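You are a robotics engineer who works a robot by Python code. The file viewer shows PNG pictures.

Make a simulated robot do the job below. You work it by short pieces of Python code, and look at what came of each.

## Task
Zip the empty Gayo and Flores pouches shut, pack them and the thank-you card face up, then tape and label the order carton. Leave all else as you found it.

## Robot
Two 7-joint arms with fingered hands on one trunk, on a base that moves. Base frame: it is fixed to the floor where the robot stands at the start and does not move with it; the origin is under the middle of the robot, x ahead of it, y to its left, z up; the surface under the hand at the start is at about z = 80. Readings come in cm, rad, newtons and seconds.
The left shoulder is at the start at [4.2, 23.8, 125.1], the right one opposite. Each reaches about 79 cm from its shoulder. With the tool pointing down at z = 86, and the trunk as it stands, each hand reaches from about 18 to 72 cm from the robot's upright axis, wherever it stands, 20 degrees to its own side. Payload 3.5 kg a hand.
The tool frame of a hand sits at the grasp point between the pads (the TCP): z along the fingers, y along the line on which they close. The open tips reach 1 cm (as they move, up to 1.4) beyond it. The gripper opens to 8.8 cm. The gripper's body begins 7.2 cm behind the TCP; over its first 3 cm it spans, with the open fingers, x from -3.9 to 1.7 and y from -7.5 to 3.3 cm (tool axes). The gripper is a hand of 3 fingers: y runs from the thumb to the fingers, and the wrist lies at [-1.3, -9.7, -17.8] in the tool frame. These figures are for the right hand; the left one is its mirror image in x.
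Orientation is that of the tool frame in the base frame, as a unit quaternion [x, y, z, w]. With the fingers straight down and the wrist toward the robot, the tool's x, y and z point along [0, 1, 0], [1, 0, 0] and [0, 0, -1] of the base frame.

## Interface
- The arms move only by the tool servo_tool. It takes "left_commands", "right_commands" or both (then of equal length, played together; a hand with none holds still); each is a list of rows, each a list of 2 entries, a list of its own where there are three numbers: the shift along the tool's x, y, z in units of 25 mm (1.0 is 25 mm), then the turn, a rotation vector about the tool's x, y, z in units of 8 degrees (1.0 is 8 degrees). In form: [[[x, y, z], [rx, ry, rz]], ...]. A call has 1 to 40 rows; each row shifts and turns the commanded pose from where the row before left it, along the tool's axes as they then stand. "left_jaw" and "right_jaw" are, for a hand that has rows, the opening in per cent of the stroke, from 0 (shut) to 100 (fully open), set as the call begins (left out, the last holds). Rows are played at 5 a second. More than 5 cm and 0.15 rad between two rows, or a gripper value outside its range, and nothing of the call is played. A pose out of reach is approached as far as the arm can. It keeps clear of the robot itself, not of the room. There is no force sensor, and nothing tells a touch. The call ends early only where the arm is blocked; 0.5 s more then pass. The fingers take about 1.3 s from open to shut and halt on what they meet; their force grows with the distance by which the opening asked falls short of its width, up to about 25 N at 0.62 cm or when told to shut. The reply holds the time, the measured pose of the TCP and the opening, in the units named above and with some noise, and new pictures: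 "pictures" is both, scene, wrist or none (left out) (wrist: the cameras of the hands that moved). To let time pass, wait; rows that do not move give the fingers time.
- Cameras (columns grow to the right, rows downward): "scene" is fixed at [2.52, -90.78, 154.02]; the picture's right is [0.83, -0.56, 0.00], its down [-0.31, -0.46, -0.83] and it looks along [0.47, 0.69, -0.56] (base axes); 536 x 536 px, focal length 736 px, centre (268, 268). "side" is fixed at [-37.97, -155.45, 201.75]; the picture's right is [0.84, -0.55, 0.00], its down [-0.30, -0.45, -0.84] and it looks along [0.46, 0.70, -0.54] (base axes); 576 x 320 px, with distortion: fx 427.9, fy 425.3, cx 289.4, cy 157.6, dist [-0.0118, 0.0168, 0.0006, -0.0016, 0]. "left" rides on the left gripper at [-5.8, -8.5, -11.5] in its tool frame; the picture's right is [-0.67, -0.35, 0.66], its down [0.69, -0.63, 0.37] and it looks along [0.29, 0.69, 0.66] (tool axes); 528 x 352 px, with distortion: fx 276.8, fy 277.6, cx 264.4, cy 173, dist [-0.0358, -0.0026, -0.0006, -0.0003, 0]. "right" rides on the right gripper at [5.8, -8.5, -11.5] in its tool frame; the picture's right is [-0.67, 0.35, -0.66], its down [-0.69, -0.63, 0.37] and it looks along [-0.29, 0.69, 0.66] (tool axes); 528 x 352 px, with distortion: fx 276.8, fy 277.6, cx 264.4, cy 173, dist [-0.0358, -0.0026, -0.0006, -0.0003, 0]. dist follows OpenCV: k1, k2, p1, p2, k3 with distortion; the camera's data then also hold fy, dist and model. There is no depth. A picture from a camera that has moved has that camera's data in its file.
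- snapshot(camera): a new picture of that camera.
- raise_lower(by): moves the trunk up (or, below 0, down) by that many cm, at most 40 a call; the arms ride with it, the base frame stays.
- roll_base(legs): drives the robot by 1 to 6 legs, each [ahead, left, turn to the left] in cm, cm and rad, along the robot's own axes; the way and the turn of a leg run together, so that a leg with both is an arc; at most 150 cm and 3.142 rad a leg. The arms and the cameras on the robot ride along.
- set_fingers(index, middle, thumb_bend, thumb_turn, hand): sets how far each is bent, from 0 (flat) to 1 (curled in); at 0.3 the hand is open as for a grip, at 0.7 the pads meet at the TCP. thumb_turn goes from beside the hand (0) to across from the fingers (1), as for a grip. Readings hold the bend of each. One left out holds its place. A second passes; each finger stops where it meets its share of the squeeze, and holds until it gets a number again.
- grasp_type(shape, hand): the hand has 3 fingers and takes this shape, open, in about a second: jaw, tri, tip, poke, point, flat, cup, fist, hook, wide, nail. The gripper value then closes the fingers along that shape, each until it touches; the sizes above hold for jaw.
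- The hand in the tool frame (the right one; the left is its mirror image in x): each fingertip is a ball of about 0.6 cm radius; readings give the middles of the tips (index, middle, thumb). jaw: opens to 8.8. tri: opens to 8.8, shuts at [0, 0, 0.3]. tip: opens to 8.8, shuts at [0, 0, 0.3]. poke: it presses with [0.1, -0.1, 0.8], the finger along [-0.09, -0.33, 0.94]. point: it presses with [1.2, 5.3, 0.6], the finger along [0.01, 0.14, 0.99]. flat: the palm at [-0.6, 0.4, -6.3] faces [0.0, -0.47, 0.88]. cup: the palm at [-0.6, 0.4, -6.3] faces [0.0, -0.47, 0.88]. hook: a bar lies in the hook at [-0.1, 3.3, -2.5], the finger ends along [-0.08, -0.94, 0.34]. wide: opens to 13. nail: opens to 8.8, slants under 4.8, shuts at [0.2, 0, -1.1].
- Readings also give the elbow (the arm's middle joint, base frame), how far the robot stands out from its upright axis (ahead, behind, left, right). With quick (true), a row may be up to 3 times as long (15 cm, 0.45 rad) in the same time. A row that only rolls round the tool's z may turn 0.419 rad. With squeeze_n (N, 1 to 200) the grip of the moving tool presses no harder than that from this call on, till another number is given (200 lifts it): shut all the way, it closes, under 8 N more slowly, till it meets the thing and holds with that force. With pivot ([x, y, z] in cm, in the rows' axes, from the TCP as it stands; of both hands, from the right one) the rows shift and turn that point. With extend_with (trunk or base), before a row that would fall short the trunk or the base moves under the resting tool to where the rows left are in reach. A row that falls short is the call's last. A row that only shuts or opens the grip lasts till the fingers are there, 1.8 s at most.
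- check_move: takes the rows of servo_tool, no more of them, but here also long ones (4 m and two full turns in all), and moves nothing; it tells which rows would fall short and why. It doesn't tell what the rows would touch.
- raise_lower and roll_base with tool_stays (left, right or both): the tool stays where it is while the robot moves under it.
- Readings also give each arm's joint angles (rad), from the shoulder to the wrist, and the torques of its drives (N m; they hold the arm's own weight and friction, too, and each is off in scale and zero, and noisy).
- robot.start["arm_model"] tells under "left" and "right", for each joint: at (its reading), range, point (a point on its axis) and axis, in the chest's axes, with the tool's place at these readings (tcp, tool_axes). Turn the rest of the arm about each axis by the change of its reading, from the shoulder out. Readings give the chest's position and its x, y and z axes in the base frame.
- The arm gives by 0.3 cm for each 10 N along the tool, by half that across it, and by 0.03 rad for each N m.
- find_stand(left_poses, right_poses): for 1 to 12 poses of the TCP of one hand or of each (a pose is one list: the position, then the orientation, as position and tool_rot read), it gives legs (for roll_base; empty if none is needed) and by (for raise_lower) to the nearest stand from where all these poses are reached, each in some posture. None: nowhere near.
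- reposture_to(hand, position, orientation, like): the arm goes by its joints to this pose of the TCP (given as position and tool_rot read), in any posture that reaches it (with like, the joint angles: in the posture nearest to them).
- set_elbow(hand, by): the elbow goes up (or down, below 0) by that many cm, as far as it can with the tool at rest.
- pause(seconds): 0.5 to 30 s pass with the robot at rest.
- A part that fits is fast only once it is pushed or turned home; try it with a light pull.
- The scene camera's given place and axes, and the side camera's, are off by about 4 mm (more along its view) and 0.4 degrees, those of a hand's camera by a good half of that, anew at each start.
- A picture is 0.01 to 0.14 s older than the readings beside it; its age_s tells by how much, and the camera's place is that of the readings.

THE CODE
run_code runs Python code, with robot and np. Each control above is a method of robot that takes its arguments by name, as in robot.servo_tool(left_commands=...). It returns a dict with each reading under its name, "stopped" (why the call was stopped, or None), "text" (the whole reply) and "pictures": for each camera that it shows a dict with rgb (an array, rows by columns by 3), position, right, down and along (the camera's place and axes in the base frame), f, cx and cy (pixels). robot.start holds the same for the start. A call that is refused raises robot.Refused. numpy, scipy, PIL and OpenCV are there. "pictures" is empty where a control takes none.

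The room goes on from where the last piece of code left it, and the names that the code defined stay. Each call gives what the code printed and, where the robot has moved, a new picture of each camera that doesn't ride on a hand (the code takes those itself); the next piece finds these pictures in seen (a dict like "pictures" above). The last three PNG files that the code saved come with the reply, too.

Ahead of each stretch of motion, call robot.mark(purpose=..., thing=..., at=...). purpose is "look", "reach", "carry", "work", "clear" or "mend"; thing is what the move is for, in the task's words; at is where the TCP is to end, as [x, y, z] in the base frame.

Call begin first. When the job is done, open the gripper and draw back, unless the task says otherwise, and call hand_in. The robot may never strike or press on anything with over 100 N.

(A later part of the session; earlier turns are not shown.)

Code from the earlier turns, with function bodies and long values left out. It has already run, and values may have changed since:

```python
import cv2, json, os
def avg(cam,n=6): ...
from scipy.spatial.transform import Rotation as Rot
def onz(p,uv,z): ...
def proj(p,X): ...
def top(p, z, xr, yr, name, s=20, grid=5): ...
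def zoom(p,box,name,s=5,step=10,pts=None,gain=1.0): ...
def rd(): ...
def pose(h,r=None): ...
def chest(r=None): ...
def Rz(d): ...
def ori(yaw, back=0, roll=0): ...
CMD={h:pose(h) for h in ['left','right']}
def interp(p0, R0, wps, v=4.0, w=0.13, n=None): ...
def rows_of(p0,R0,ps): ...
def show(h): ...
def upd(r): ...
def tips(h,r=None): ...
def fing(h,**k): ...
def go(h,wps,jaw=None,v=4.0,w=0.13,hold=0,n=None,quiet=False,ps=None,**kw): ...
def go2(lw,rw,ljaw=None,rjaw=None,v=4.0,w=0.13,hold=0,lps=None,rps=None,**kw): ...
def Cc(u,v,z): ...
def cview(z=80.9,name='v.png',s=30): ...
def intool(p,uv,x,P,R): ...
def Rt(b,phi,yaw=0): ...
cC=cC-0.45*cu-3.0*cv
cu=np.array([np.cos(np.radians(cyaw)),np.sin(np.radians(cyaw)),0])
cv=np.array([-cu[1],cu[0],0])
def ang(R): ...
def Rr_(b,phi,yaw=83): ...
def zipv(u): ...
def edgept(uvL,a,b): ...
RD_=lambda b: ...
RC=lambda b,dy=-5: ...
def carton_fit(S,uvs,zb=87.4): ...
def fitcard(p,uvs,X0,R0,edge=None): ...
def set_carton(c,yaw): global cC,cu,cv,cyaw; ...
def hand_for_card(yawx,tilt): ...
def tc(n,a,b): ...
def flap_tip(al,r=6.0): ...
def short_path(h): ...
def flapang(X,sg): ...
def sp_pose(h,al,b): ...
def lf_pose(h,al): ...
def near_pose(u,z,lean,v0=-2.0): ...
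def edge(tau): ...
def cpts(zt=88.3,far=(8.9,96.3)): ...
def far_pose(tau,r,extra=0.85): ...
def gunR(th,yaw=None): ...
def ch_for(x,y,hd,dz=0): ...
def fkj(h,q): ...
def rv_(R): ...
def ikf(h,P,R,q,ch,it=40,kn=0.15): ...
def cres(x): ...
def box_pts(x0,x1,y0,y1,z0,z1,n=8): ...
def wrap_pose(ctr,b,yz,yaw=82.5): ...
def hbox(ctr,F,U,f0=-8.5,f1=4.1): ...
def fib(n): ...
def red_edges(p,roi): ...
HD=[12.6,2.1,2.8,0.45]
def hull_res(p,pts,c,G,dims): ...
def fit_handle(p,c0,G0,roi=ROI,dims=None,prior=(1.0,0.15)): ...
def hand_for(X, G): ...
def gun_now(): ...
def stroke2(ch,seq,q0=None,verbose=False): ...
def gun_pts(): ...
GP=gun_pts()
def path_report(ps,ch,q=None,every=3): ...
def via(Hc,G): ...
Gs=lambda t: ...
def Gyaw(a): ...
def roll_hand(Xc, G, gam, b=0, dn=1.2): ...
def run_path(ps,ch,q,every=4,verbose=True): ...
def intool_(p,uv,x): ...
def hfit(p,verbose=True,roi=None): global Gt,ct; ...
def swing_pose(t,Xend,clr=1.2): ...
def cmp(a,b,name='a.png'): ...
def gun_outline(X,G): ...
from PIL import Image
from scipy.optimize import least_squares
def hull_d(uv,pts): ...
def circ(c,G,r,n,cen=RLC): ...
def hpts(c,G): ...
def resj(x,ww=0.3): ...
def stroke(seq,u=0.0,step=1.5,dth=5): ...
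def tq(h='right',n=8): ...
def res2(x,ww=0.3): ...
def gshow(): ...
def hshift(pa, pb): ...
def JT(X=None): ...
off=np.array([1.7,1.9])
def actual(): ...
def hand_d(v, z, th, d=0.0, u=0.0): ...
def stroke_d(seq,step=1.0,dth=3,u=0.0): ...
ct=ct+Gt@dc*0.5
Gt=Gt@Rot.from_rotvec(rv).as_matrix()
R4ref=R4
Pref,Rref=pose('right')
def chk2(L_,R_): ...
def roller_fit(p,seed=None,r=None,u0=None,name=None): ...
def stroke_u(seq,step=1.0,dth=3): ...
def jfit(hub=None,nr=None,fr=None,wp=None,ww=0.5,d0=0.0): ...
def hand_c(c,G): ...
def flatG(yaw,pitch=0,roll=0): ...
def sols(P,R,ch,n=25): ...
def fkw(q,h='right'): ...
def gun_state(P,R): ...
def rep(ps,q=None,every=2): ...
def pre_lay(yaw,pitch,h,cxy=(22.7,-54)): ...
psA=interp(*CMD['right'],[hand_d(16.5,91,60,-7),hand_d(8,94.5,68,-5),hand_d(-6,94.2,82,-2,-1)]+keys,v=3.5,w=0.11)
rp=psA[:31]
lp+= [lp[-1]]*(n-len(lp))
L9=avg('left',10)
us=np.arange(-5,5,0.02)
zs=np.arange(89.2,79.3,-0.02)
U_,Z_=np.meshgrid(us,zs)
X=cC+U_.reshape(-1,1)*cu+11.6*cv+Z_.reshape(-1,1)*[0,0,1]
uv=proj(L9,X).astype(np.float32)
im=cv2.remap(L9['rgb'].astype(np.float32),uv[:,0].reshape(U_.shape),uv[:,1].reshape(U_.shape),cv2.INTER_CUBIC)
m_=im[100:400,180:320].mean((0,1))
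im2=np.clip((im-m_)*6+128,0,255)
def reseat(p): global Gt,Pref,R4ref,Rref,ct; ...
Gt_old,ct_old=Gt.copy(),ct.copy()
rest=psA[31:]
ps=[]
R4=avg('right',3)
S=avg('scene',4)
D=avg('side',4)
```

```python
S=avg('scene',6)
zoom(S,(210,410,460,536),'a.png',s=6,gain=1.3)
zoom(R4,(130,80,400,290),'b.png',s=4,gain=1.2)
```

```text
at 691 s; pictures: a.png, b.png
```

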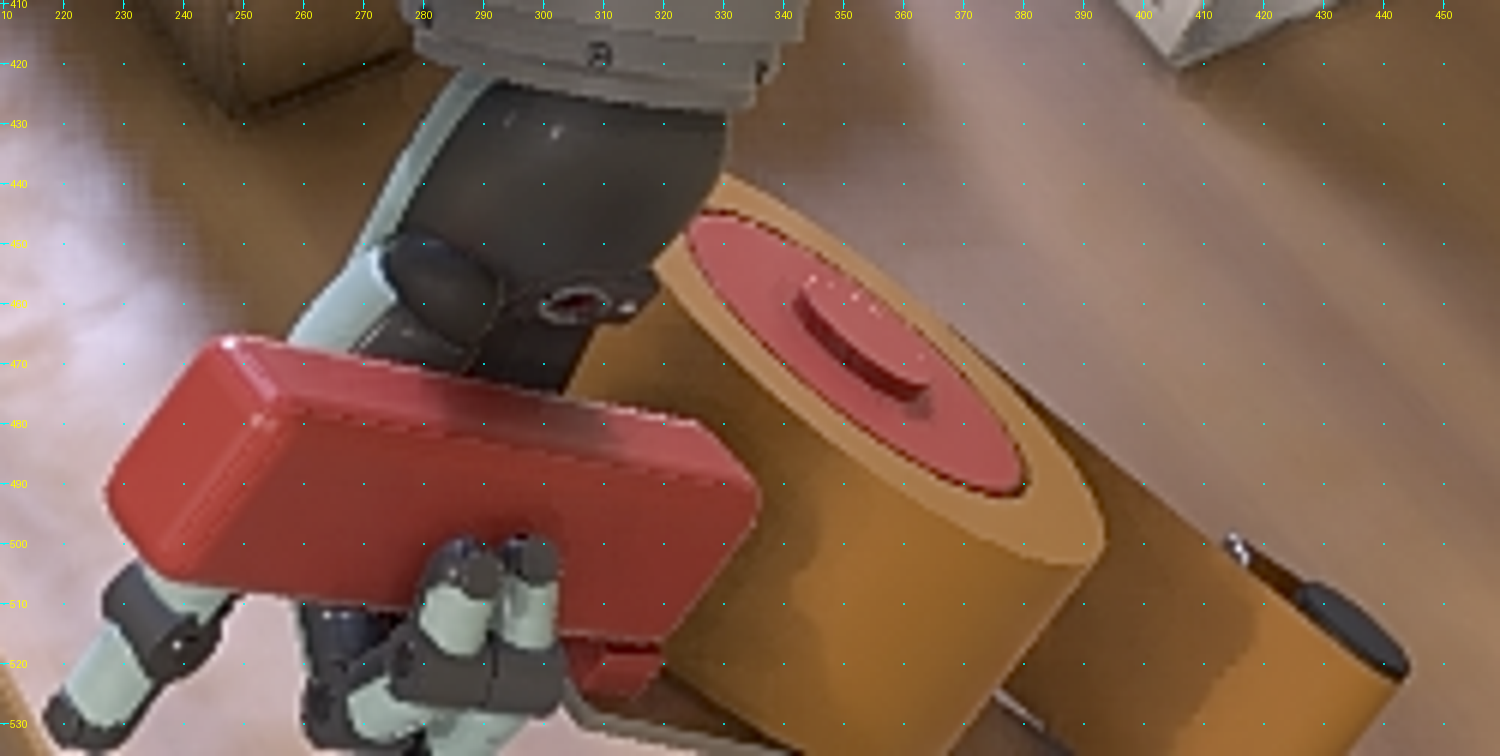

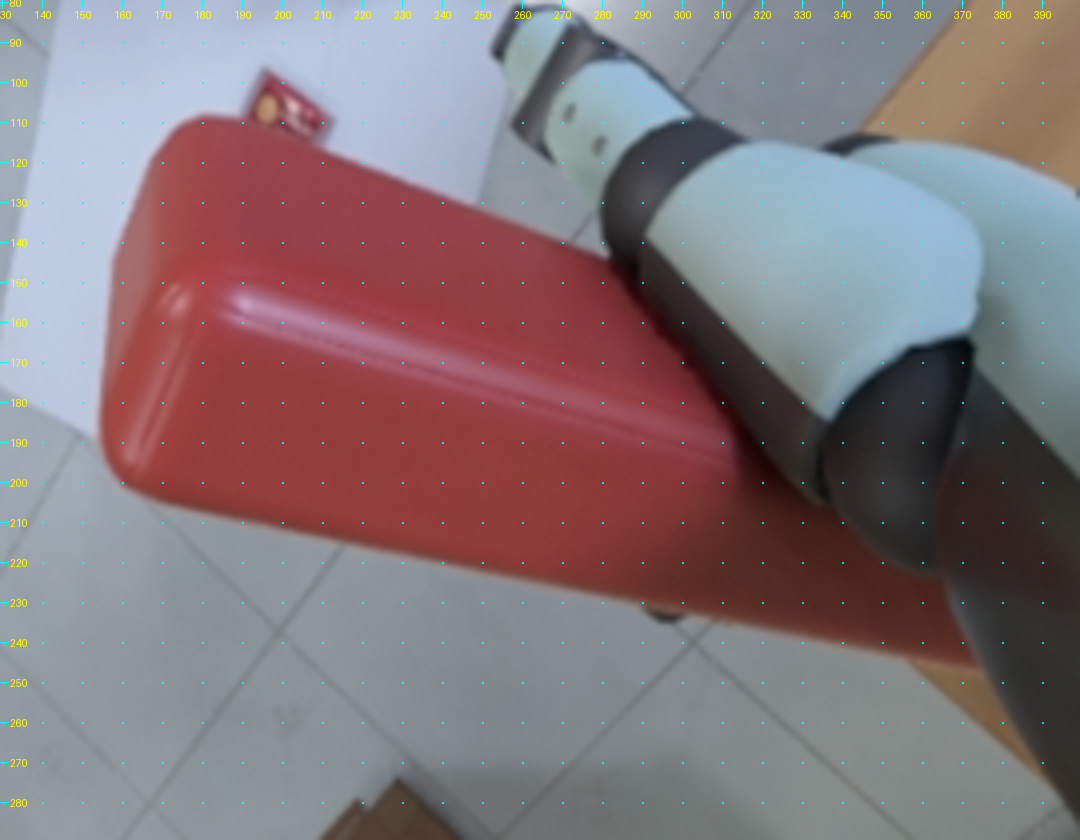

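```python
def jfit2(hub,nr,hs,wp,rol=None,ww=0.5):
    P,R=pose('right'); c0=P+R@ct; G0=R@Gt; wp=np.array(wp,float)
    def f(x):
        c=c0+x[:3]; G=G0@Rot.from_rotvec(x[3:6]).as_matrix(); pr=lambda X:proj(S,X)+x[6:8]; rs=[]
        for o,r_,n_ in ((hub,3.75,2.4),(nr,5.35,2.4)):
            if o is not None: rs.append(hull_d(pr(circ(c,G,r_,n_)),np.array(o,float))/0.7)
        if hs is not None: rs.append(hull_d(pr(hpts(c,G)),np.array(hs,float))/0.9)
        rs.append(hull_res(R4,wp,c+x[8:11],G,HD)*ww)
        return np.r_[np.concatenate(rs),(x[6:8]-off)/1.2,x[8:11]/0.15,x[:3]/1.0,x[3:6]/0.3]
    s=least_squares(f,np.r_[np.zeros(6),off,0,0,0],loss='soft_l1',x_scale=[1,1,1,.1,.1,.1,1,1,.1,.1,.1])
    c=c0+s.x[:3]; G=G0@Rot.from_rotvec(s.x[3:6]).as_matrix()
    print('in-hand rot',np.round(np.degrees(Rot.from_matrix((R@Gt).T@G).as_rotvec()),1),'shift',np.round((R@Gt).T@(c-c0),2),'off',np.round(s.x[6:8],1),'rms %.2f'%np.sqrt(np.mean(s.fun**2)))
    print('handle',np.round(c,2),'yaw,pitch,roll',np.round(Rot.from_matrix(G).as_euler('ZYX',degrees=True),1),'low %.2f'%(c+GP@G.T)[:,2].min(),'roller end px',np.round(proj(S,c+G@[23.58,-3.2,2.7])+s.x[6:8],1))
    return c,G
hub=[(323.5,447),(327,444.5),(338,447),(352,455.5),(365,466.5),(376,479),(380.5,488.5),(377,492),(365,488.5),(350,479),(336,466.5),(327,455)]
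nr=[(331,438),(345,446),(360,457),(375,471),(388,486),(393.5,498),(390,503),(378,501),(360,492),(342,478),(327,463),(319,453)]
hs=[(227,491),(230,485),(243,467.5),(248,465),(280,470.7),(323,479),(327,480.5),(335.5,491),(336,495),(321,514),(318,516),(275,510.5),(238,506),(233,501)]
wpm=[(154.3,188),(155.5,165),(158,143),(167,120),(174,110.5),(183,108),(215,118),(248,131),(280,144),(157,197),(165,203.5),(215,215.5),(280,228.5),(330,238.5),(370,246)]
c,G=jfit2(hub,nr,hs,wpm)
```

```text
in-hand rot [ 4.1  6.5 -1.2] shift [ 0.21 -0.57 -0.13] off [1.8 2.6] rms 1.52
handle [ 28.98 -54.18  99.01] yaw,pitch,roll [ 1.5 41.8  3.5] low 80.12 roller end px [[435.9 512. ]]
at 691 s; pictures: none, as the robot has not moved
```

```python
P,R=pose('right'); ct=R.T@(c-P); Gt=R.T@G; R4ref=R4; Pref,Rref=P,R
def lay(pitch,cxy,yaw=1.0,roll=0,h=0):
    G0=flatG(yaw); c0=np.array([*cxy,82.9]); pv=np.array([24.5,-3.2,-2.9]); G=flatG(yaw,pitch,roll)
    return hand_c(c0+G0@pv+[0,0,h]-G@pv,G)
ps=[lay(41.8*(1-a),(20.9+1.2*a,-54.3),roll=3.5*max(0,1-2*a),h=0.15) for a in (0.1,0.22,0.35,0.48,0.6,0.72,0.83,0.92,0.97,1.0)]
print(np.round(ps[0][0]-P,2)); rep(ps,every=3); print(robot.check_move(right_commands=rows_of(*CMD['right'],ps))['text'].split('\n')[0][:300])
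Pe,Re=ps[-1]
print('tips',np.round(Pe+np.array(rd()['right_fingertips'])@Re.T,1))
print('finger arc',np.round(Pe+np.array([[-0.9,-0.6,-1.2],[-0.9,0.6,0.3],[-0.9,2.8,0.8],[-0.9,4.9,0.2],[-1.8,3.5,-3],[-2.4,3,-6],[-3.9,0,-8]])@Re.T,1))
```

```text
[-0.82 -0.17 -1.6 ]
0 e0.0 m0.69 [ 1.3  1.6 -1.7  1.8  2.  -2.  -0.2] el [ 12. -53. 124.] c [ 28. -54.  98.] nose el -37 az 0 tq U 0.33 N -0.05 low [ 46. -57.  80.] xmax 49 ymin -59
3 e0.0 m0.50 [ 1.1  1.7 -1.6  2.   1.6 -1.5 -0.2] el [  8. -54. 124.] c [ 24. -54.  92.] nose el -21 az 0 tq U 0.39 N -0.02 low [ 46. -57.  80.] xmax 48 ymin -58
6 e0.0 m0.46 [ 0.9  1.7 -1.7  2.1  1.1 -1.2  0. ] el [  7. -54. 122.] c [ 22. -54.  86.] nose el -7 az 0 tq U 0.42 N -0.01 low [ 47. -57.  80.] xmax 48 ymin -58
9 e0.0 m0.49 [ 0.8  1.7 -1.6  2.   0.8 -1.1  0.2] el [  7. -55. 120.] c [ 22. -54.  83.] nose el 0 az 0 tq U 0.43 N 0.00 low [ 41. -51.  80.] xmax 47 ymin -58
every row is in reach
tips [[ 21.8 -55.4  82.7]
 [ 23.2 -55.4  83. ]
 [ 20.8 -52.3  77. ]]
finger arc [[ 22.8 -57.9  81.3]
 [ 23.1 -58.8  79.6]
 [ 24.  -58.4  77.6]
 [ 25.  -57.   76.2]
 [ 25.6 -55.1  79.2]
 [ 26.4 -52.9  81.3]
 [ 26.7 -52.8  85.2]]
at 691 s; pictures: scene, side
```

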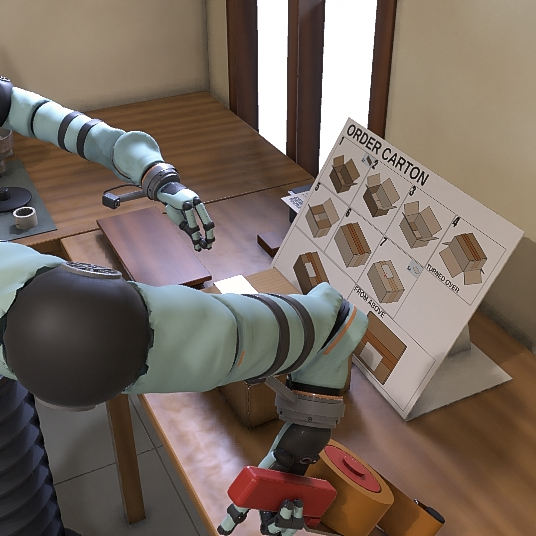

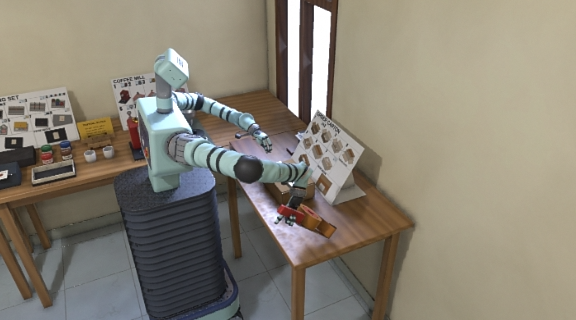

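```python
ps=[lay(41.8*(1-a),(20.9+0.3*a,-54.3),roll=3.5*max(0,1-2*a),h=0.15) for a in (0.08,0.2,0.33,0.46,0.59,0.71,0.82,0.91,0.97,1.0)]
robot.mark(purpose='carry',thing='tape gun',at=list(map(float,ps[-1][0])))
r=go('right',None,ps=ps)
R4=avg('right',3); D=avg('side',6); L9=avg('left',3); cmp(R4ref,R4,'a.png')
zoom(D,(250,180,380,300),'b.png',s=8,gain=1.2); zoom(L9,(300,0,528,140),'c.png',s=5,gain=1.2)
```

```text
right t 693.5 pos [ 21.18 -58.46  80.03] err [ 0.01 -0.03  0.05] rot err deg [-0.18 -0.41 -0.14] w 5.14 bend [0.93, 0.95, 0.73, 0.12] tips [[0.31, -1.15, -3.93], [-0.96, -0.75, -4.23], [4.15, 4.19, -3.62]] 
  q [0.836, 1.688, -1.717, 2.059, 0.773, -1.054, 0.274] tq [5.29, 6.57, 4.71, 0.91, -0.27, -0.17, 0.14] elbow [6.46, -54.49, 120.93] stopped None
at 693 s; pictures: scene, side, a.png, b.png, c.png
```

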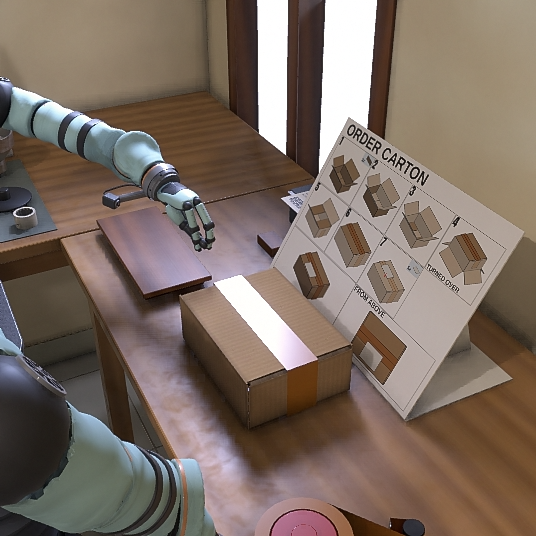

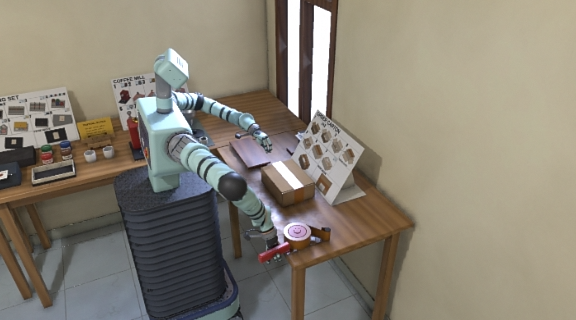

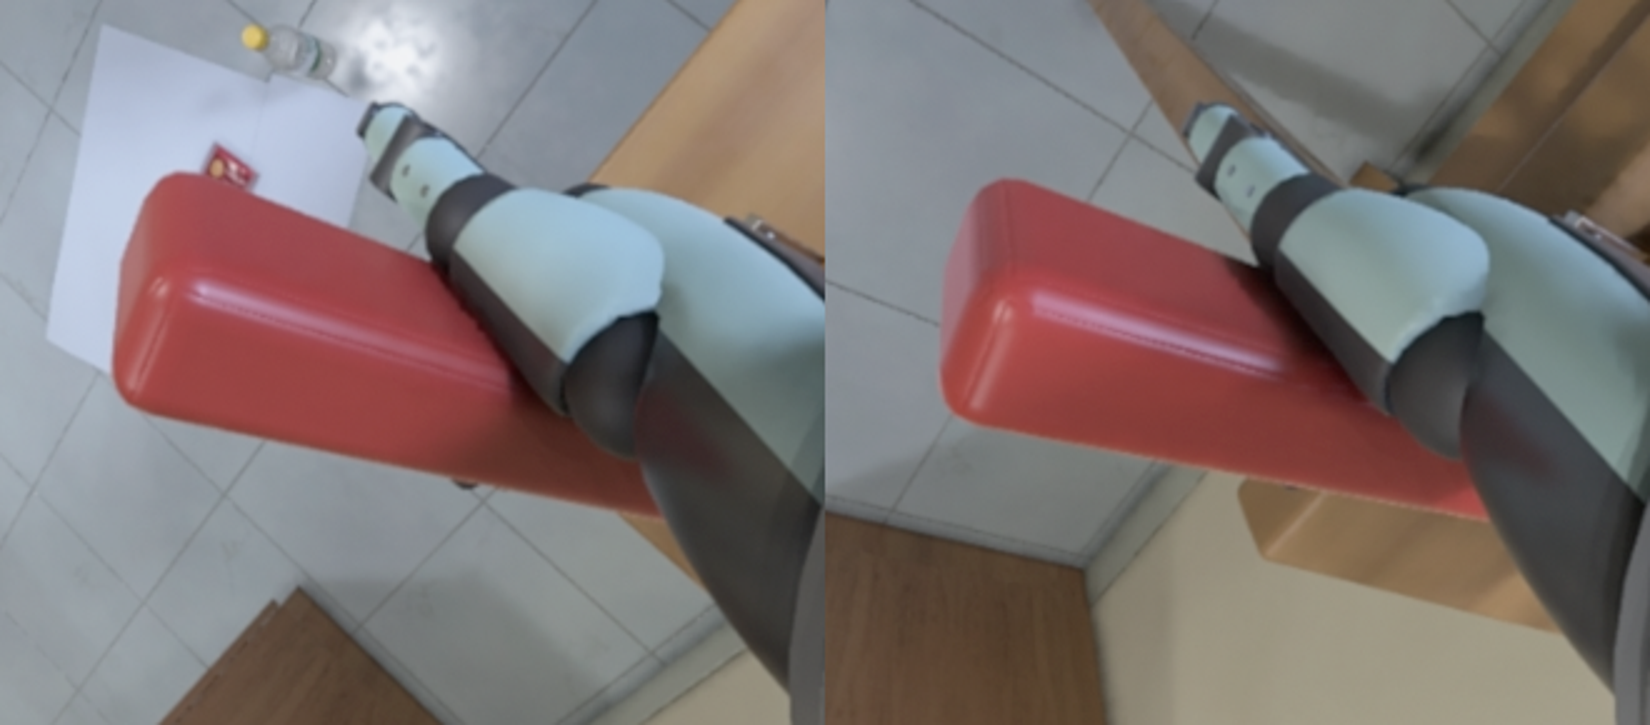

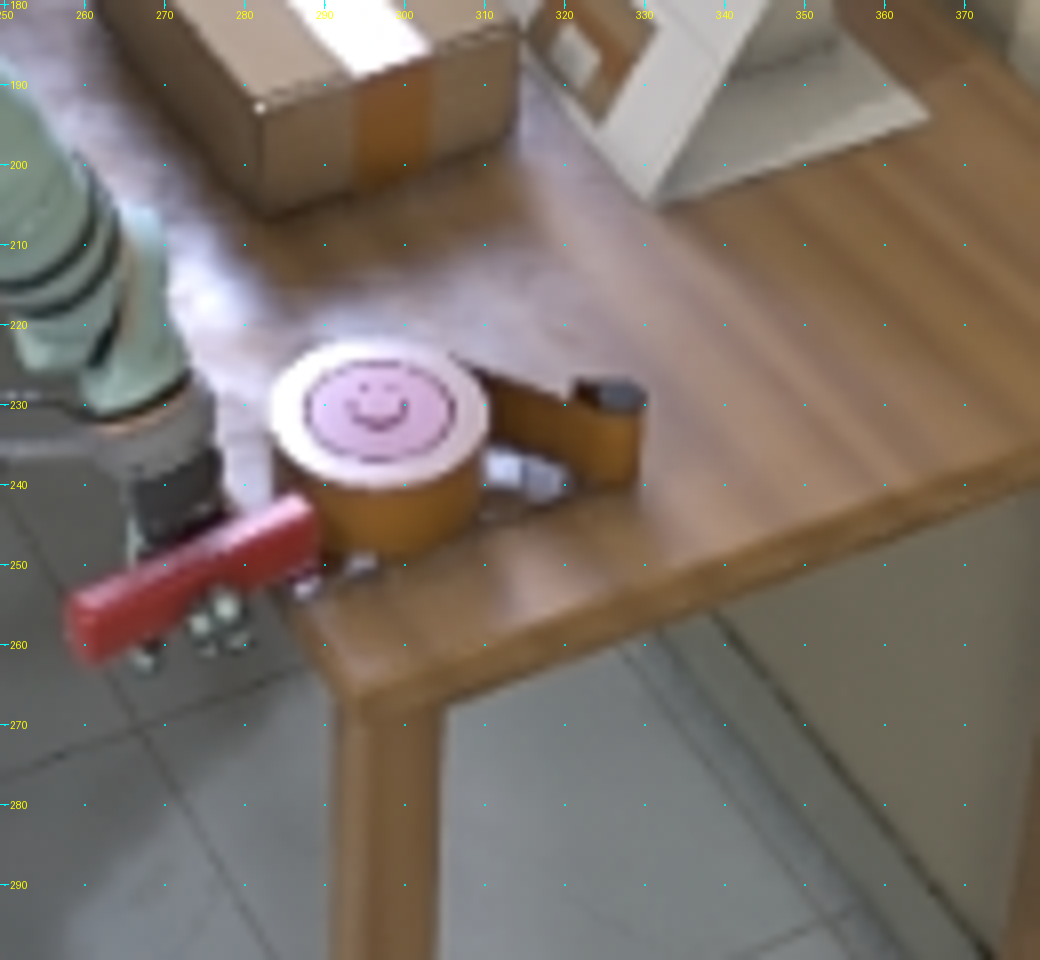

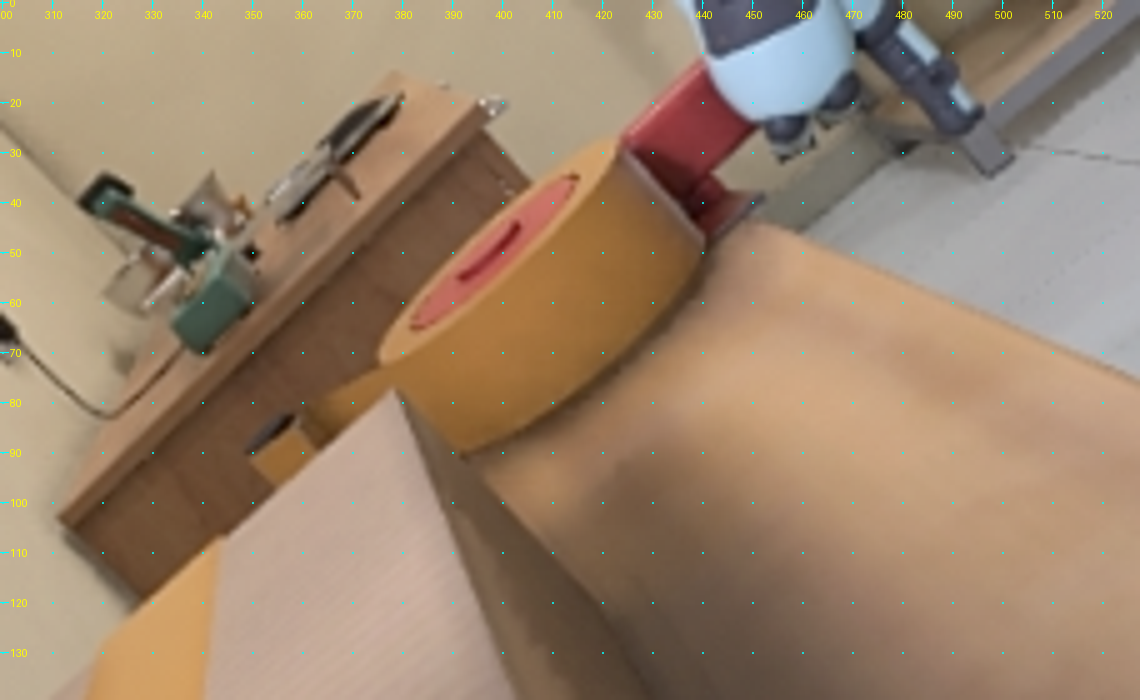

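```python
S=avg('scene',6)
zoom(S,(240,480,440,536),'a.png',s=7,gain=1.2,pts=np.vstack([circ(pose('right')[0]+pose('right')[1]@ct,pose('right')[1]@Gt,5.35,2.4)[::6]]))
print('roller end',np.round(onz(S,np.array([413.5,526.5])-off,85.6),2))
print('side: roll',np.round(onz(D,(296.8,230.7),85.3),2),'roller',np.round(onz(D,(325.8,228.8),85.6),2),'carton corner',np.round(onz(D,(282.8,206.3),80),2),Cc(-8.2,-11.1,80))
robot.mark(purpose='clear',thing='tape gun',at=[20.5,-50.0,88.0])
r=fing('right',index=0.3,middle=0.3)
```

```text
roller end [ 44.55 -57.31  85.6 ]
side: roll [ 34.21 -50.81  85.3 ] roller [ 44.3  -56.51  85.6 ] carton corner [ 41.24 -29.37  80.  ] [ 40.29 -30.16  80.  ]
right t 694.7 bend [0.74, 0.72, 0.73, 0.12] w 3.96 tips [[0.51, 1.02, -1.0], [-0.75, 1.28, -1.13], [4.15, 4.19, -3.62]] None
at 695 s; pictures: scene, side, a.png
```

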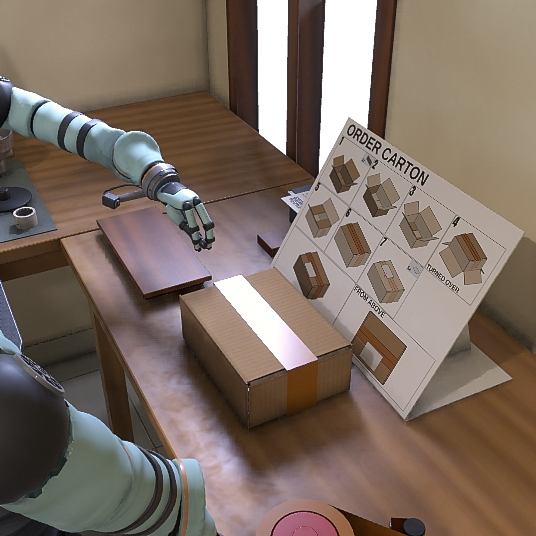

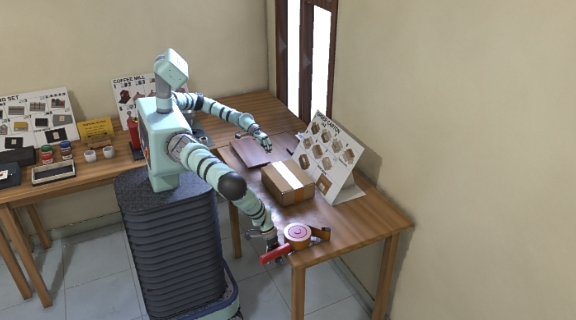

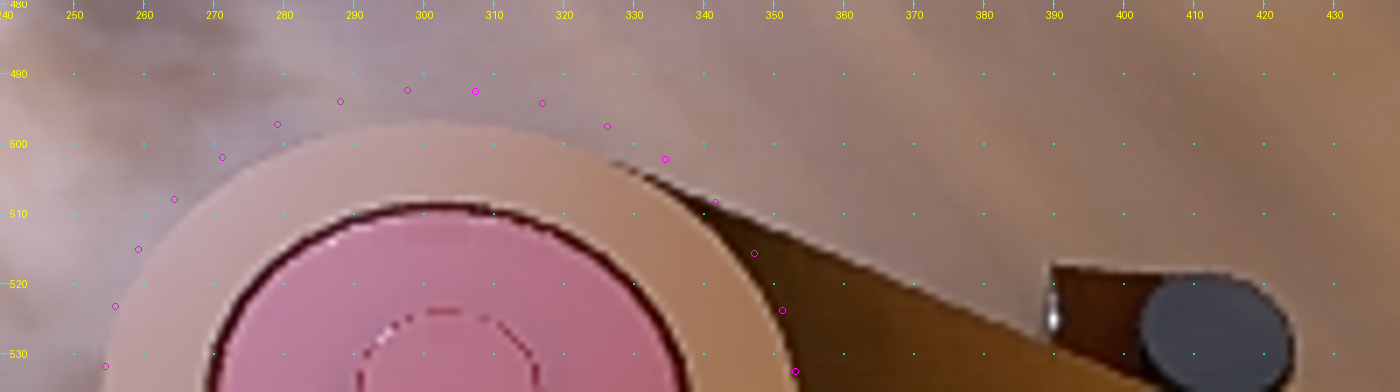

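```python
P0,R0=CMD['right']; print(np.round(R0,2))
Rp=ori(91,8,-15); print('wrist',np.round(Rp@[-1.3,-9.7,-17.8],1), np.round(ori(91,8,15)@[-1.3,-9.7,-17.8],1))
if (Rp@[-1.3,-9.7,-17.8])[0]>0: Rp=ori(91,8,15)
def mid(Ra,Rb,a): return Ra@Rot.from_rotvec(a*Rot.from_matrix(Ra.T@Rb).as_rotvec()).as_matrix()
print('turn deg',np.degrees(np.linalg.norm(Rot.from_matrix(R0.T@Rp).as_rotvec())))
w1=[(P0+[-0.8,2.5,-0.1],R0,1.3),(P0+[-1.6,7.5,0.8],R0,2.0),(P0+[-1.2,8.0,6],mid(R0,Rp,0.35)),(np.array([21.5,-52.5,89.5]),mid(R0,Rp,0.7))]
ps=interp(P0,R0,w1,v=3,w=0.12)
hp=np.array([[0.5,4.9,0.2],[-0.9,5,0.3],[-0.9,2.8,0.8],[4.15,4.19,-3.62],[-2.4,3,-6],[-3.9,-7.5,-7.2],[-3.9,3.3,-7.2]])
for P_,R_ in ps[1::2]+[ps[-1]]: print(np.round(P_+hp@R_.T,1).tolist())
print(robot.check_move(right_commands=rows_of(P0,R0,ps+interp(*ps[-1],[(np.array([24.2,-54.3,83.1]),Rp),(np.array([45,-55.3,83.1]),Rz(-3)@Rp)])))['text'].split('\n')[0][:300])
```

```text
[[-0.88  0.45 -0.14]
 [ 0.33  0.38 -0.86]
 [-0.33 -0.81 -0.49]]
wrist [-3.5 -7.2 18.7] [ 6.3 -7.  18. ]
turn deg 60.85273583634491
[[22.3, -54.9, 75.7], [23.6, -55.4, 76.0], [22.6, -56.7, 77.6], [19.3, -50.7, 76.9], [24.9, -51.2, 81.2], [21.8, -54.7, 90.8], [26.6, -50.6, 82.0]]
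[[21.8, -52.4, 76.0], [23.1, -52.9, 76.3], [22.0, -54.2, 77.8], [18.8, -48.2, 77.2], [24.4, -48.7, 81.5], [21.2, -52.2, 91.0], [26.0, -48.1, 82.3]]
[[21.3, -49.1, 76.6], [22.5, -49.6, 76.9], [21.5, -50.9, 78.4], [18.3, -44.8, 77.8], [23.9, -45.4, 82.1], [20.7, -48.9, 91.6], [25.5, -44.8, 82.9]]
[[21.3, -48.0, 79.5], [22.6, -48.4, 79.8], [21.7, -50.0, 81.1], [17.8, -44.4, 81.3], [23.5, -45.0, 85.6], [20.6, -50.2, 94.4], [25.0, -44.3, 86.5]]
[[21.2, -47.1, 82.6], [22.6, -47.4, 82.8], [21.8, -49.3, 83.9], [17.4, -44.1, 84.8], [23.0, -44.8, 89.1], [20.7, -51.5, 97.0], [24.5, -44.1, 90.2]]
[[21.6, -47.5, 84.9], [23.0, -47.7, 85.1], [22.5, -49.8, 85.9], [17.5, -45.4, 87.5], [23.1, -46.1, 91.7], [21.5, -54.1, 98.5], [24.5, -45.4, 92.9]]
[[22.0, -48.1, 87.3], [23.4, -48.2, 87.5], [23.0, -50.4, 87.9], [17.6, -46.8, 90.1], [23.3, -47.5, 94.3], [22.5, -56.7, 99.7], [24.5, -46.9, 95.6]]
[[22.0, -48.1, 87.3], [23.4, -48.2, 87.5], [23.0, -50.4, 87.9], [17.6, -46.8, 90.1], [23.3, -47.5, 94.3], [22.5, -56.7, 99.7], [24.5, -46.9, 95.6]]
every row is in reach
at 695 s; pictures: scene, side
```

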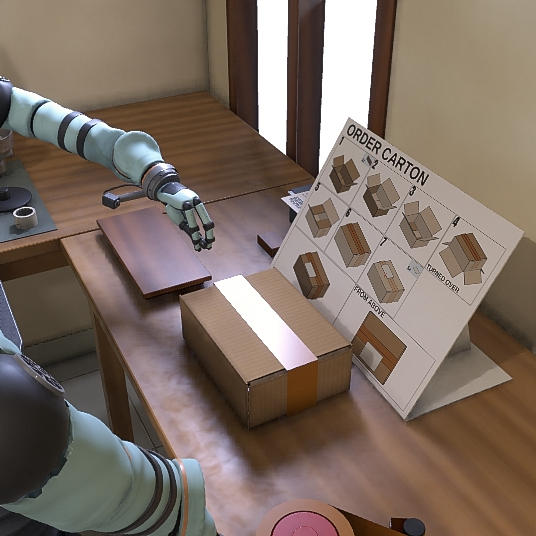

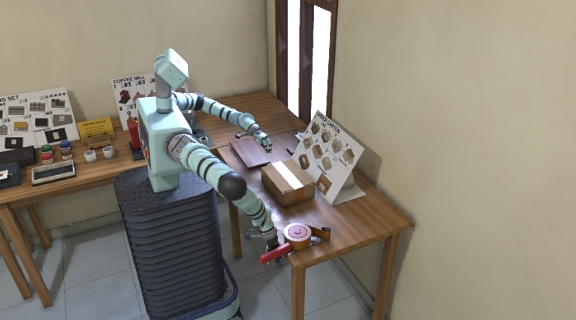

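```python
r=go('right',None,ps=ps)
robot.mark(purpose='reach',thing='tape gun',at=[24.2,-54.3,83.1])
r=go('right',[(np.array([23.6,-54.2,88.5]),Rp)],jaw=62,w=0.07)
R4=avg('right',3); S=avg('scene',4); D=avg('side',4)
print(rd()['right_shape'],np.round(tips('right'),1))
print('wrist cam: ');c=np.array([21.25,-54.3,82.9]); G=flatG(1.0)
Image.fromarray(R4['rgb'].astype(np.uint8)).resize((1056,704),Image.LANCZOS).save('a.png')
top(R4,84.3,(12,48),(-64,-44),'b.png',s=25,grid=2)
```

```text
right t 698.0 pos [ 21.61 -52.62  89.56] err [ 0.11 -0.12  0.06] rot err deg [ 0.07  0.15 -0.06] w 3.86 bend [0.31, 0.3, 0.35, 0.19] tips [[0.49, 4.83, 0.33], [-0.85, 4.95, 0.28], [4.15, 4.19, -3.62]] 
  q [1.052, 2.126, -1.731, 2.126, 2.215, -0.609, -1.642] tq [1.61, 4.17, 4.8, -0.25, 0.11, 0.08, 0.04] elbow [-2.51, -52.23, 129.88] stopped None
right t 699.4 pos [ 23.64 -54.24  88.62] err [ 0.04 -0.04  0.12] rot err deg [-0.02 -0.01  0.17] w 2.47 bend [0.78, 0.75, 0.74, 0.13] tips [[0.62, 1.17, -2.38], [-0.77, 1.23, -1.83], [4.08, 4.1, -3.5]] 
  q [1.426, 1.981, -2.128, 1.765, 2.882, -0.991, -2.208] tq [2.88, 2.61, 5.56, -0.58, 0.26, -0.02, 0.06] elbow [0.81, -53.25, 127.08] stopped None
hook [[ 22.4 -52.8  90.6]
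 [ 23.9 -52.8  90.4]
 [ 18.9 -49.8  90.4]]
wrist cam:
at 699 s; pictures: scene, side, a.png, b.png
```

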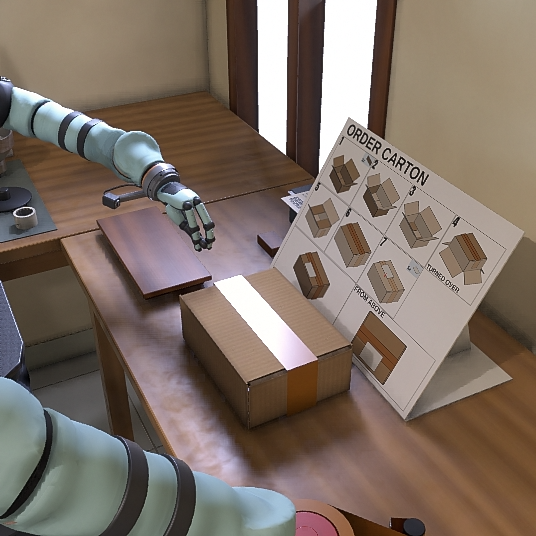

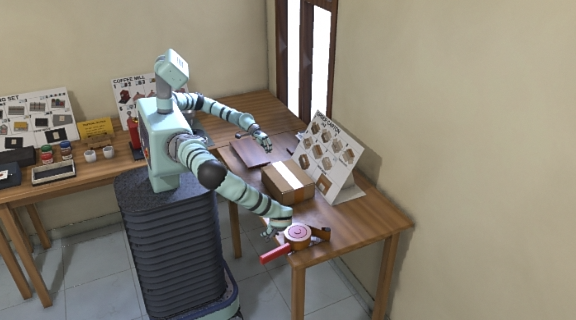

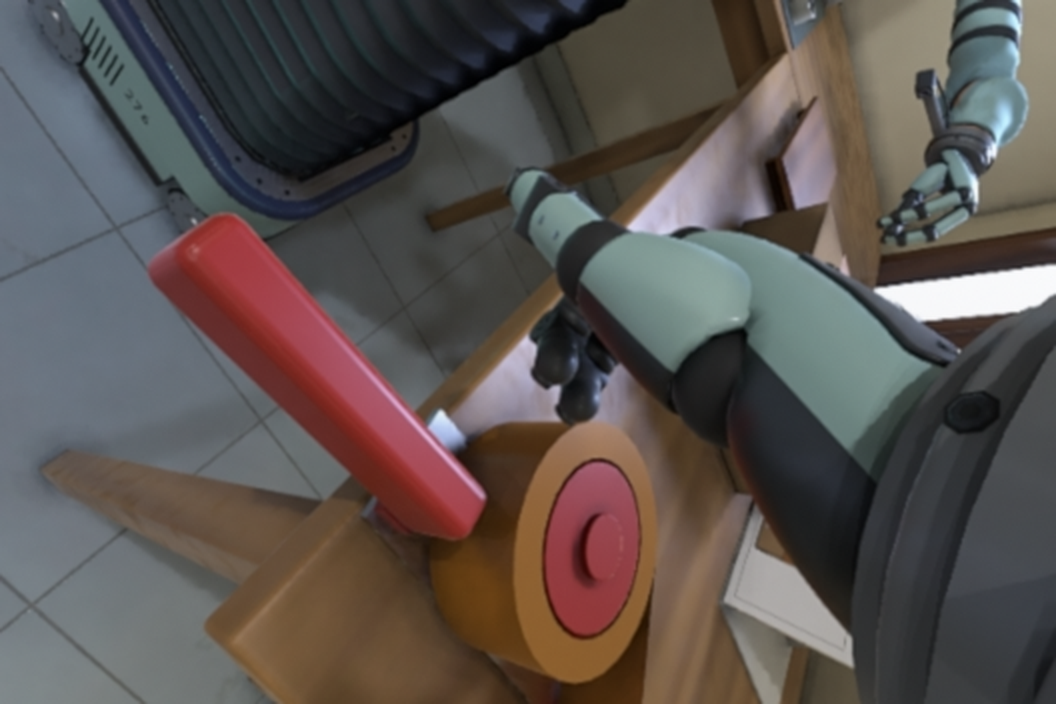

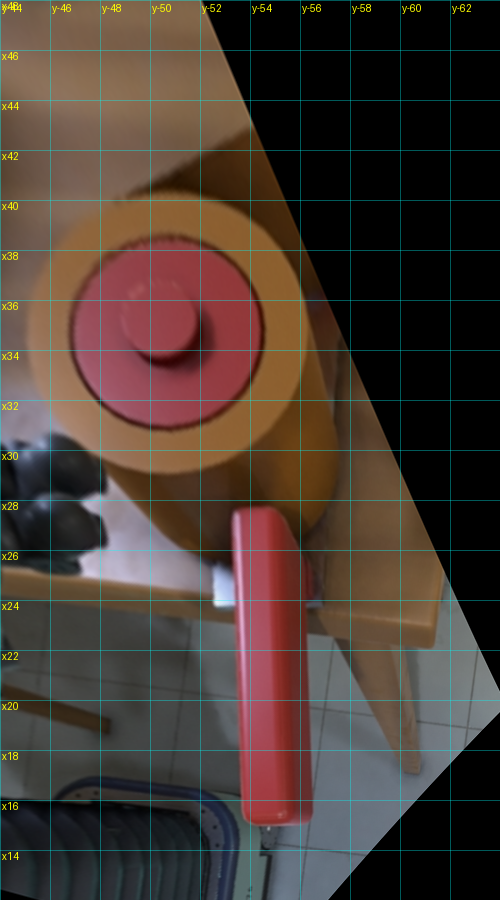

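```python
r=upd(robot.grasp_type(shape='jaw',hand='right')); show('right')
cG=np.array([21.4,-54.4,82.9]); yG=1.6; cT=np.array([41.95,-55.25,82.9]); yT=-1.7
Rp=ori(90+yG,8,-15); Pg=cG+Rz(yG)@[2.8,0,0.25]
def slide(a): 
    dy=(yT-yG)*a; return (cG+(cT-cG)*a+Rz(dy)@(Pg-cG)+[0,0,0.1*min(1,4*a)],Rz(dy)@Rp)
ps1=interp(*CMD['right'],[(Pg,Rp)],v=1.6); ps2=[slide(a) for a in np.linspace(0,1,13)[1:]]
print(robot.check_move(right_commands=rows_of(*CMD['right'],ps1+ps2))['text'].split('\n')[0][:300])
q=np.array(rd()['right_joint angles']); run_path(ps1+ps2,chest(),q,every=3)
```

```text
right t 700.3 pos [ 23.63 -54.21  88.63] err [ 0.03 -0.01  0.13] rot err deg [-0.13  0.1   0.15] w 8.06 bend [0.33, 0.34, 0.32, 0.93] tips [[0.42, 4.66, 0.31], [-0.85, 4.65, 0.32], [0.55, -4.36, 0.3]] 
  q [1.424, 1.983, -2.124, 1.765, 2.878, -0.99, -2.206] tq [3.3, 2.7, 5.2, -0.71, 0.25, -0.06, 0.08] elbow [0.81, -53.25, 127.08] stopped None
right hand would fall short: row 2, 3, 4, 5 (row 2: joint 3, 5 at its end (1 is at the shoulder); short by 1.5 cm and 0.0 rad; another posture of the arm reaches the last pose; with extend_with the robot looks for a place from which the rows are in reach)
0 e 1.9 m 0.02 [ 1.39  1.93 -2.13  1.74  2.84 -0.95 -2.26] el [  2. -54. 127.] wr [ 20. -61. 106.] cam [ 15. -61.  98.]
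3 e 3.4 m 0.02 [ 0.92  1.82 -1.74  1.66  2.84 -0.89 -2.37] el [  4. -54. 124.] wr [ 21. -62. 102.] cam [ 16. -61.  94.]
6 e 0.1 m 0.02 [ 0.64  1.71 -1.29  1.54  2.84 -0.99 -2.13] el [  5. -55. 121.] wr [ 26. -62. 102.] cam [ 21. -62.  94.]
9 e 0.0 m 0.15 [ 0.6   1.56 -1.07  1.38  2.71 -1.13 -1.91] el [  8. -55. 117.] wr [ 31. -62. 102.] cam [ 26. -62.  94.]
12 e 0.0 m 0.28 [ 0.65  1.38 -0.91  1.18  2.58 -1.3  -1.75] el [ 11. -54. 113.] wr [ 36. -62. 102.] cam [ 31. -62.  94.]
15 e 0.0 m 0.39 [ 0.76  1.18 -0.8   0.91  2.47 -1.48 -1.67] el [ 16. -51. 110.] wr [ 41. -62. 102.] cam [ 36. -62.  94.]
at 700 s; pictures: scene, side
```

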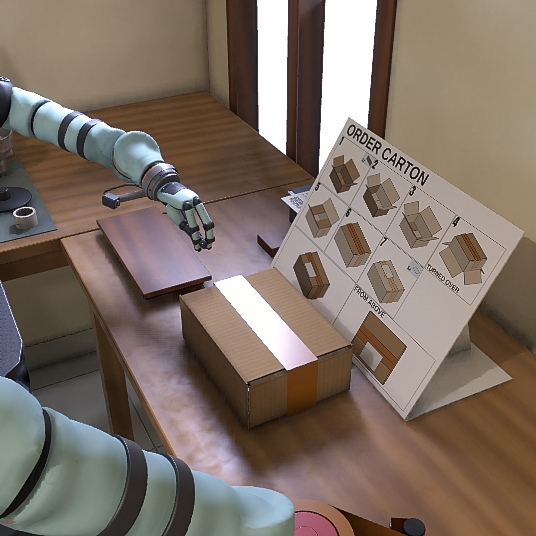

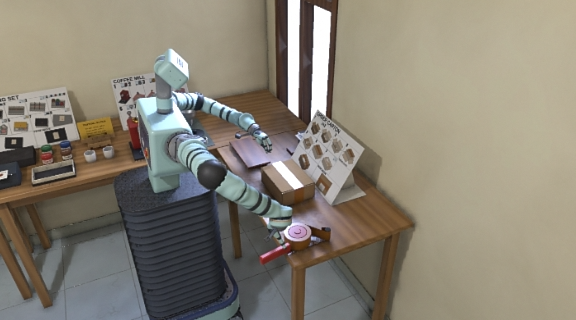

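```python
ch=chest(); q0=np.array(rd()['right_joint angles'])
for b in (0,8,16,24):
    for ro in (-15,-5,5,15):
        Rp=ori(90+yG,b,ro); ps1=interp(*CMD['right'],[(Pg,Rp)],v=1.4,w=0.07); ps2=[slide(a) for a in np.linspace(0,1,13)[1:]]
        q,e,m=run_path(ps1,ch,q0,verbose=False); q2,e2,m2=run_path(ps2,ch,q,verbose=False)
        t=robot.check_move(right_commands=rows_of(*CMD['right'],ps1+ps2))['text'].split('\n')[0][:90] if max(e,e2)<0.5 else ''
        print(b,ro,'e %.1f %.1f m2 %.2f'%(e,e2,m2),np.round(q,2),np.round(q2,2),t)
```

```text
0 -15 e 7.1 3.6 m2 0.02 [ 0.54  1.75 -1.31  1.5   2.84 -1.16 -2.33] [ 0.75  0.98 -0.37  0.64  2.36 -1.87 -1.62] 
0 -5 e 4.6 1.9 m2 0.02 [ 0.66  1.7  -1.37  1.46  2.84 -1.28 -2.05] [ 1.02  0.87 -0.53  0.19  2.35 -2.05 -1.63] 
0 5 e 2.9 2.2 m2 0.02 [ 0.67  1.62 -1.29  1.38  2.84 -1.47 -1.76] [ 1.11  0.81 -0.55  0.06  2.28 -2.16 -1.51] 
0 15 e 1.9 3.9 m2 0.02 [ 0.69  1.52 -1.24  1.27  2.84 -1.7  -1.51] [ 1.13  0.78 -0.12  0.05  1.79 -2.25 -1.37] 
8 -15 e 3.4 2.4 m2 0.02 [ 0.92  1.82 -1.74  1.66  2.84 -0.89 -2.37] [ 0.76  1.18 -0.8   0.91  2.47 -1.48 -1.67] 
8 -5 e 1.2 0.1 m2 0.02 [ 1.07  1.76 -1.84  1.6   2.84 -1.03 -2.07] [ 0.93  1.07 -0.94  0.66  2.54 -1.72 -1.55] 
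8 5 e 0.6 0.6 m2 0.06 [ 1.11  1.68 -1.83  1.52  2.8  -1.21 -1.82] [ 1.1   0.85 -0.93  0.19  2.48 -2.   -1.51] 
8 15 e 0.5 2.8 m2 0.02 [ 1.05  1.58 -1.71  1.41  2.78 -1.44 -1.58] [ 1.17  0.76 -0.78  0.05  2.29 -2.17 -1.4 ] 
16 -15 e 0.3 0.0 m2 0.14 [ 1.18  1.86 -1.99  1.79  2.74 -0.66 -2.27] [ 0.95  1.32 -1.27  1.1   2.52 -1.14 -1.71] every row is in reach
16 -5 e 0.0 0.0 m2 0.26 [ 1.21  1.79 -1.96  1.73  2.59 -0.85 -1.93] [ 1.02  1.19 -1.27  0.9   2.53 -1.43 -1.55] every row is in reach
16 5 e 0.0 0.0 m2 0.26 [ 1.18  1.71 -1.88  1.65  2.55 -1.07 -1.68] [ 1.08  1.   -1.19  0.55  2.52 -1.78 -1.43] every row is in reach
16 15 e 0.0 1.4 m2 0.05 [ 1.15  1.61 -1.8   1.54  2.58 -1.31 -1.49] [ 1.19  0.75 -1.1   0.08  2.43 -2.05 -1.43] 
24 -15 e 0.0 0.0 m2 0.50 [ 1.21  1.89 -2.01  1.91  2.32 -0.5  -1.95] [ 1.1   1.37 -1.51  1.24  2.36 -0.93 -1.6 ] every row is in reach
24 -5 e 0.0 0.0 m2 0.46 [ 1.22  1.82 -1.95  1.84  2.25 -0.74 -1.66] [ 1.12  1.25 -1.46  1.06  2.4  -1.24 -1.46] every row is in reach
24 5 e 0.0 0.0 m2 0.42 [ 1.21  1.73 -1.88  1.76  2.28 -0.99 -1.48] [ 1.14  1.09 -1.39  0.8   2.44 -1.57 -1.36] every row is in reach
24 15 e 0.0 0.2 m2 0.16 [ 1.19  1.63 -1.83  1.65  2.35 -1.23 -1.34] [ 1.2   0.77 -1.28  0.2   2.44 -1.95 -1.4 ] every row is in reach
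at 700 s; pictures: scene, side
```

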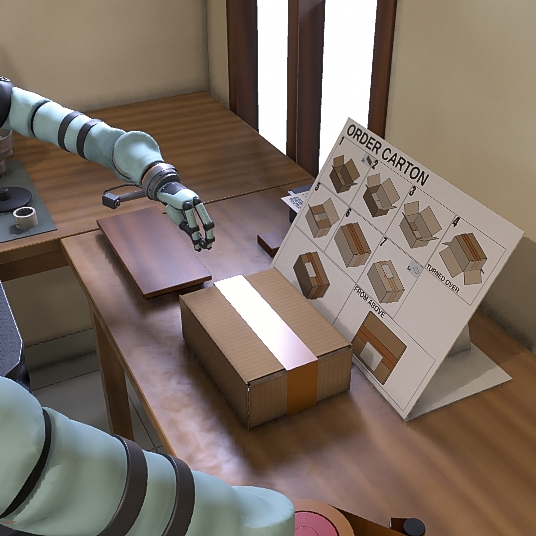

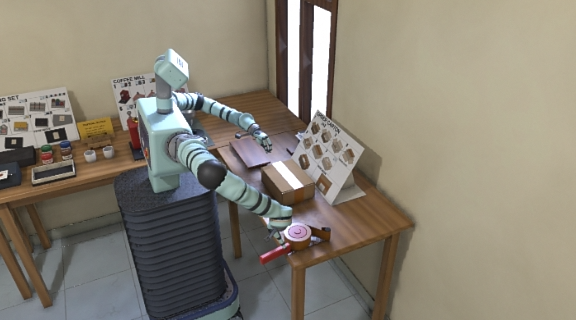

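```python
Rp=ori(90+yG,16,-7); ps1=interp(*CMD['right'],[(Pg,Rp)],v=1.3,w=0.07); ps2=[slide(a) for a in np.linspace(0,1,13)[1:]]
r=go('right',None,ps=ps1,jaw=58)
r=go('right',None,ps=[CMD['right']],jaw=0,squeeze_n=14)
R4=avg('right',3); D=avg('side',4)
Image.fromarray(R4['rgb'].astype(np.uint8)).resize((1056,704),Image.LANCZOS).save('a.png'); print(np.round(tips('right'),1))
```

```text
right t 701.9 pos [ 24.25 -54.23  83.23] err [0.05 0.09 0.08] rot err deg [ 0.12 -0.15  0.22] w 5.04 bend [0.47, 0.47, 0.47, 0.99] tips [[0.55, 3.11, 0.26], [-0.9, 3.14, 0.31], [0.0, -3.12, 0.35]] 
  q [1.36, 1.805, -2.142, 1.744, 2.641, -0.798, -2.03] tq [4.94, 3.25, 4.39, -0.3, 0.08, -0.07, 0.05] elbow [5.47, -54.22, 125.55] stopped None
right t 703.9 pos [ 24.24 -54.24  83.25] err [0.04 0.08 0.1 ] rot err deg [ 0.23 -0.15  0.23] w 1.88 bend [0.63, 0.62, 0.61, 1.0] tips [[0.5, 1.39, 0.34], [-0.98, 1.44, 0.27], [0.03, -1.6, 0.15]] 
  q [1.36, 1.805, -2.142, 1.742, 2.644, -0.799, -2.032] tq [4.27, 3.14, 4.74, -0.89, 0.33, -0.14, 0.0] elbow [5.47, -54.22, 125.55] stopped None
[[ 23.8 -53.   82.5]
 [ 25.3 -52.9  82.7]
 [ 24.2 -55.8  83.5]]
at 704 s; pictures: scene, side, a.png
```

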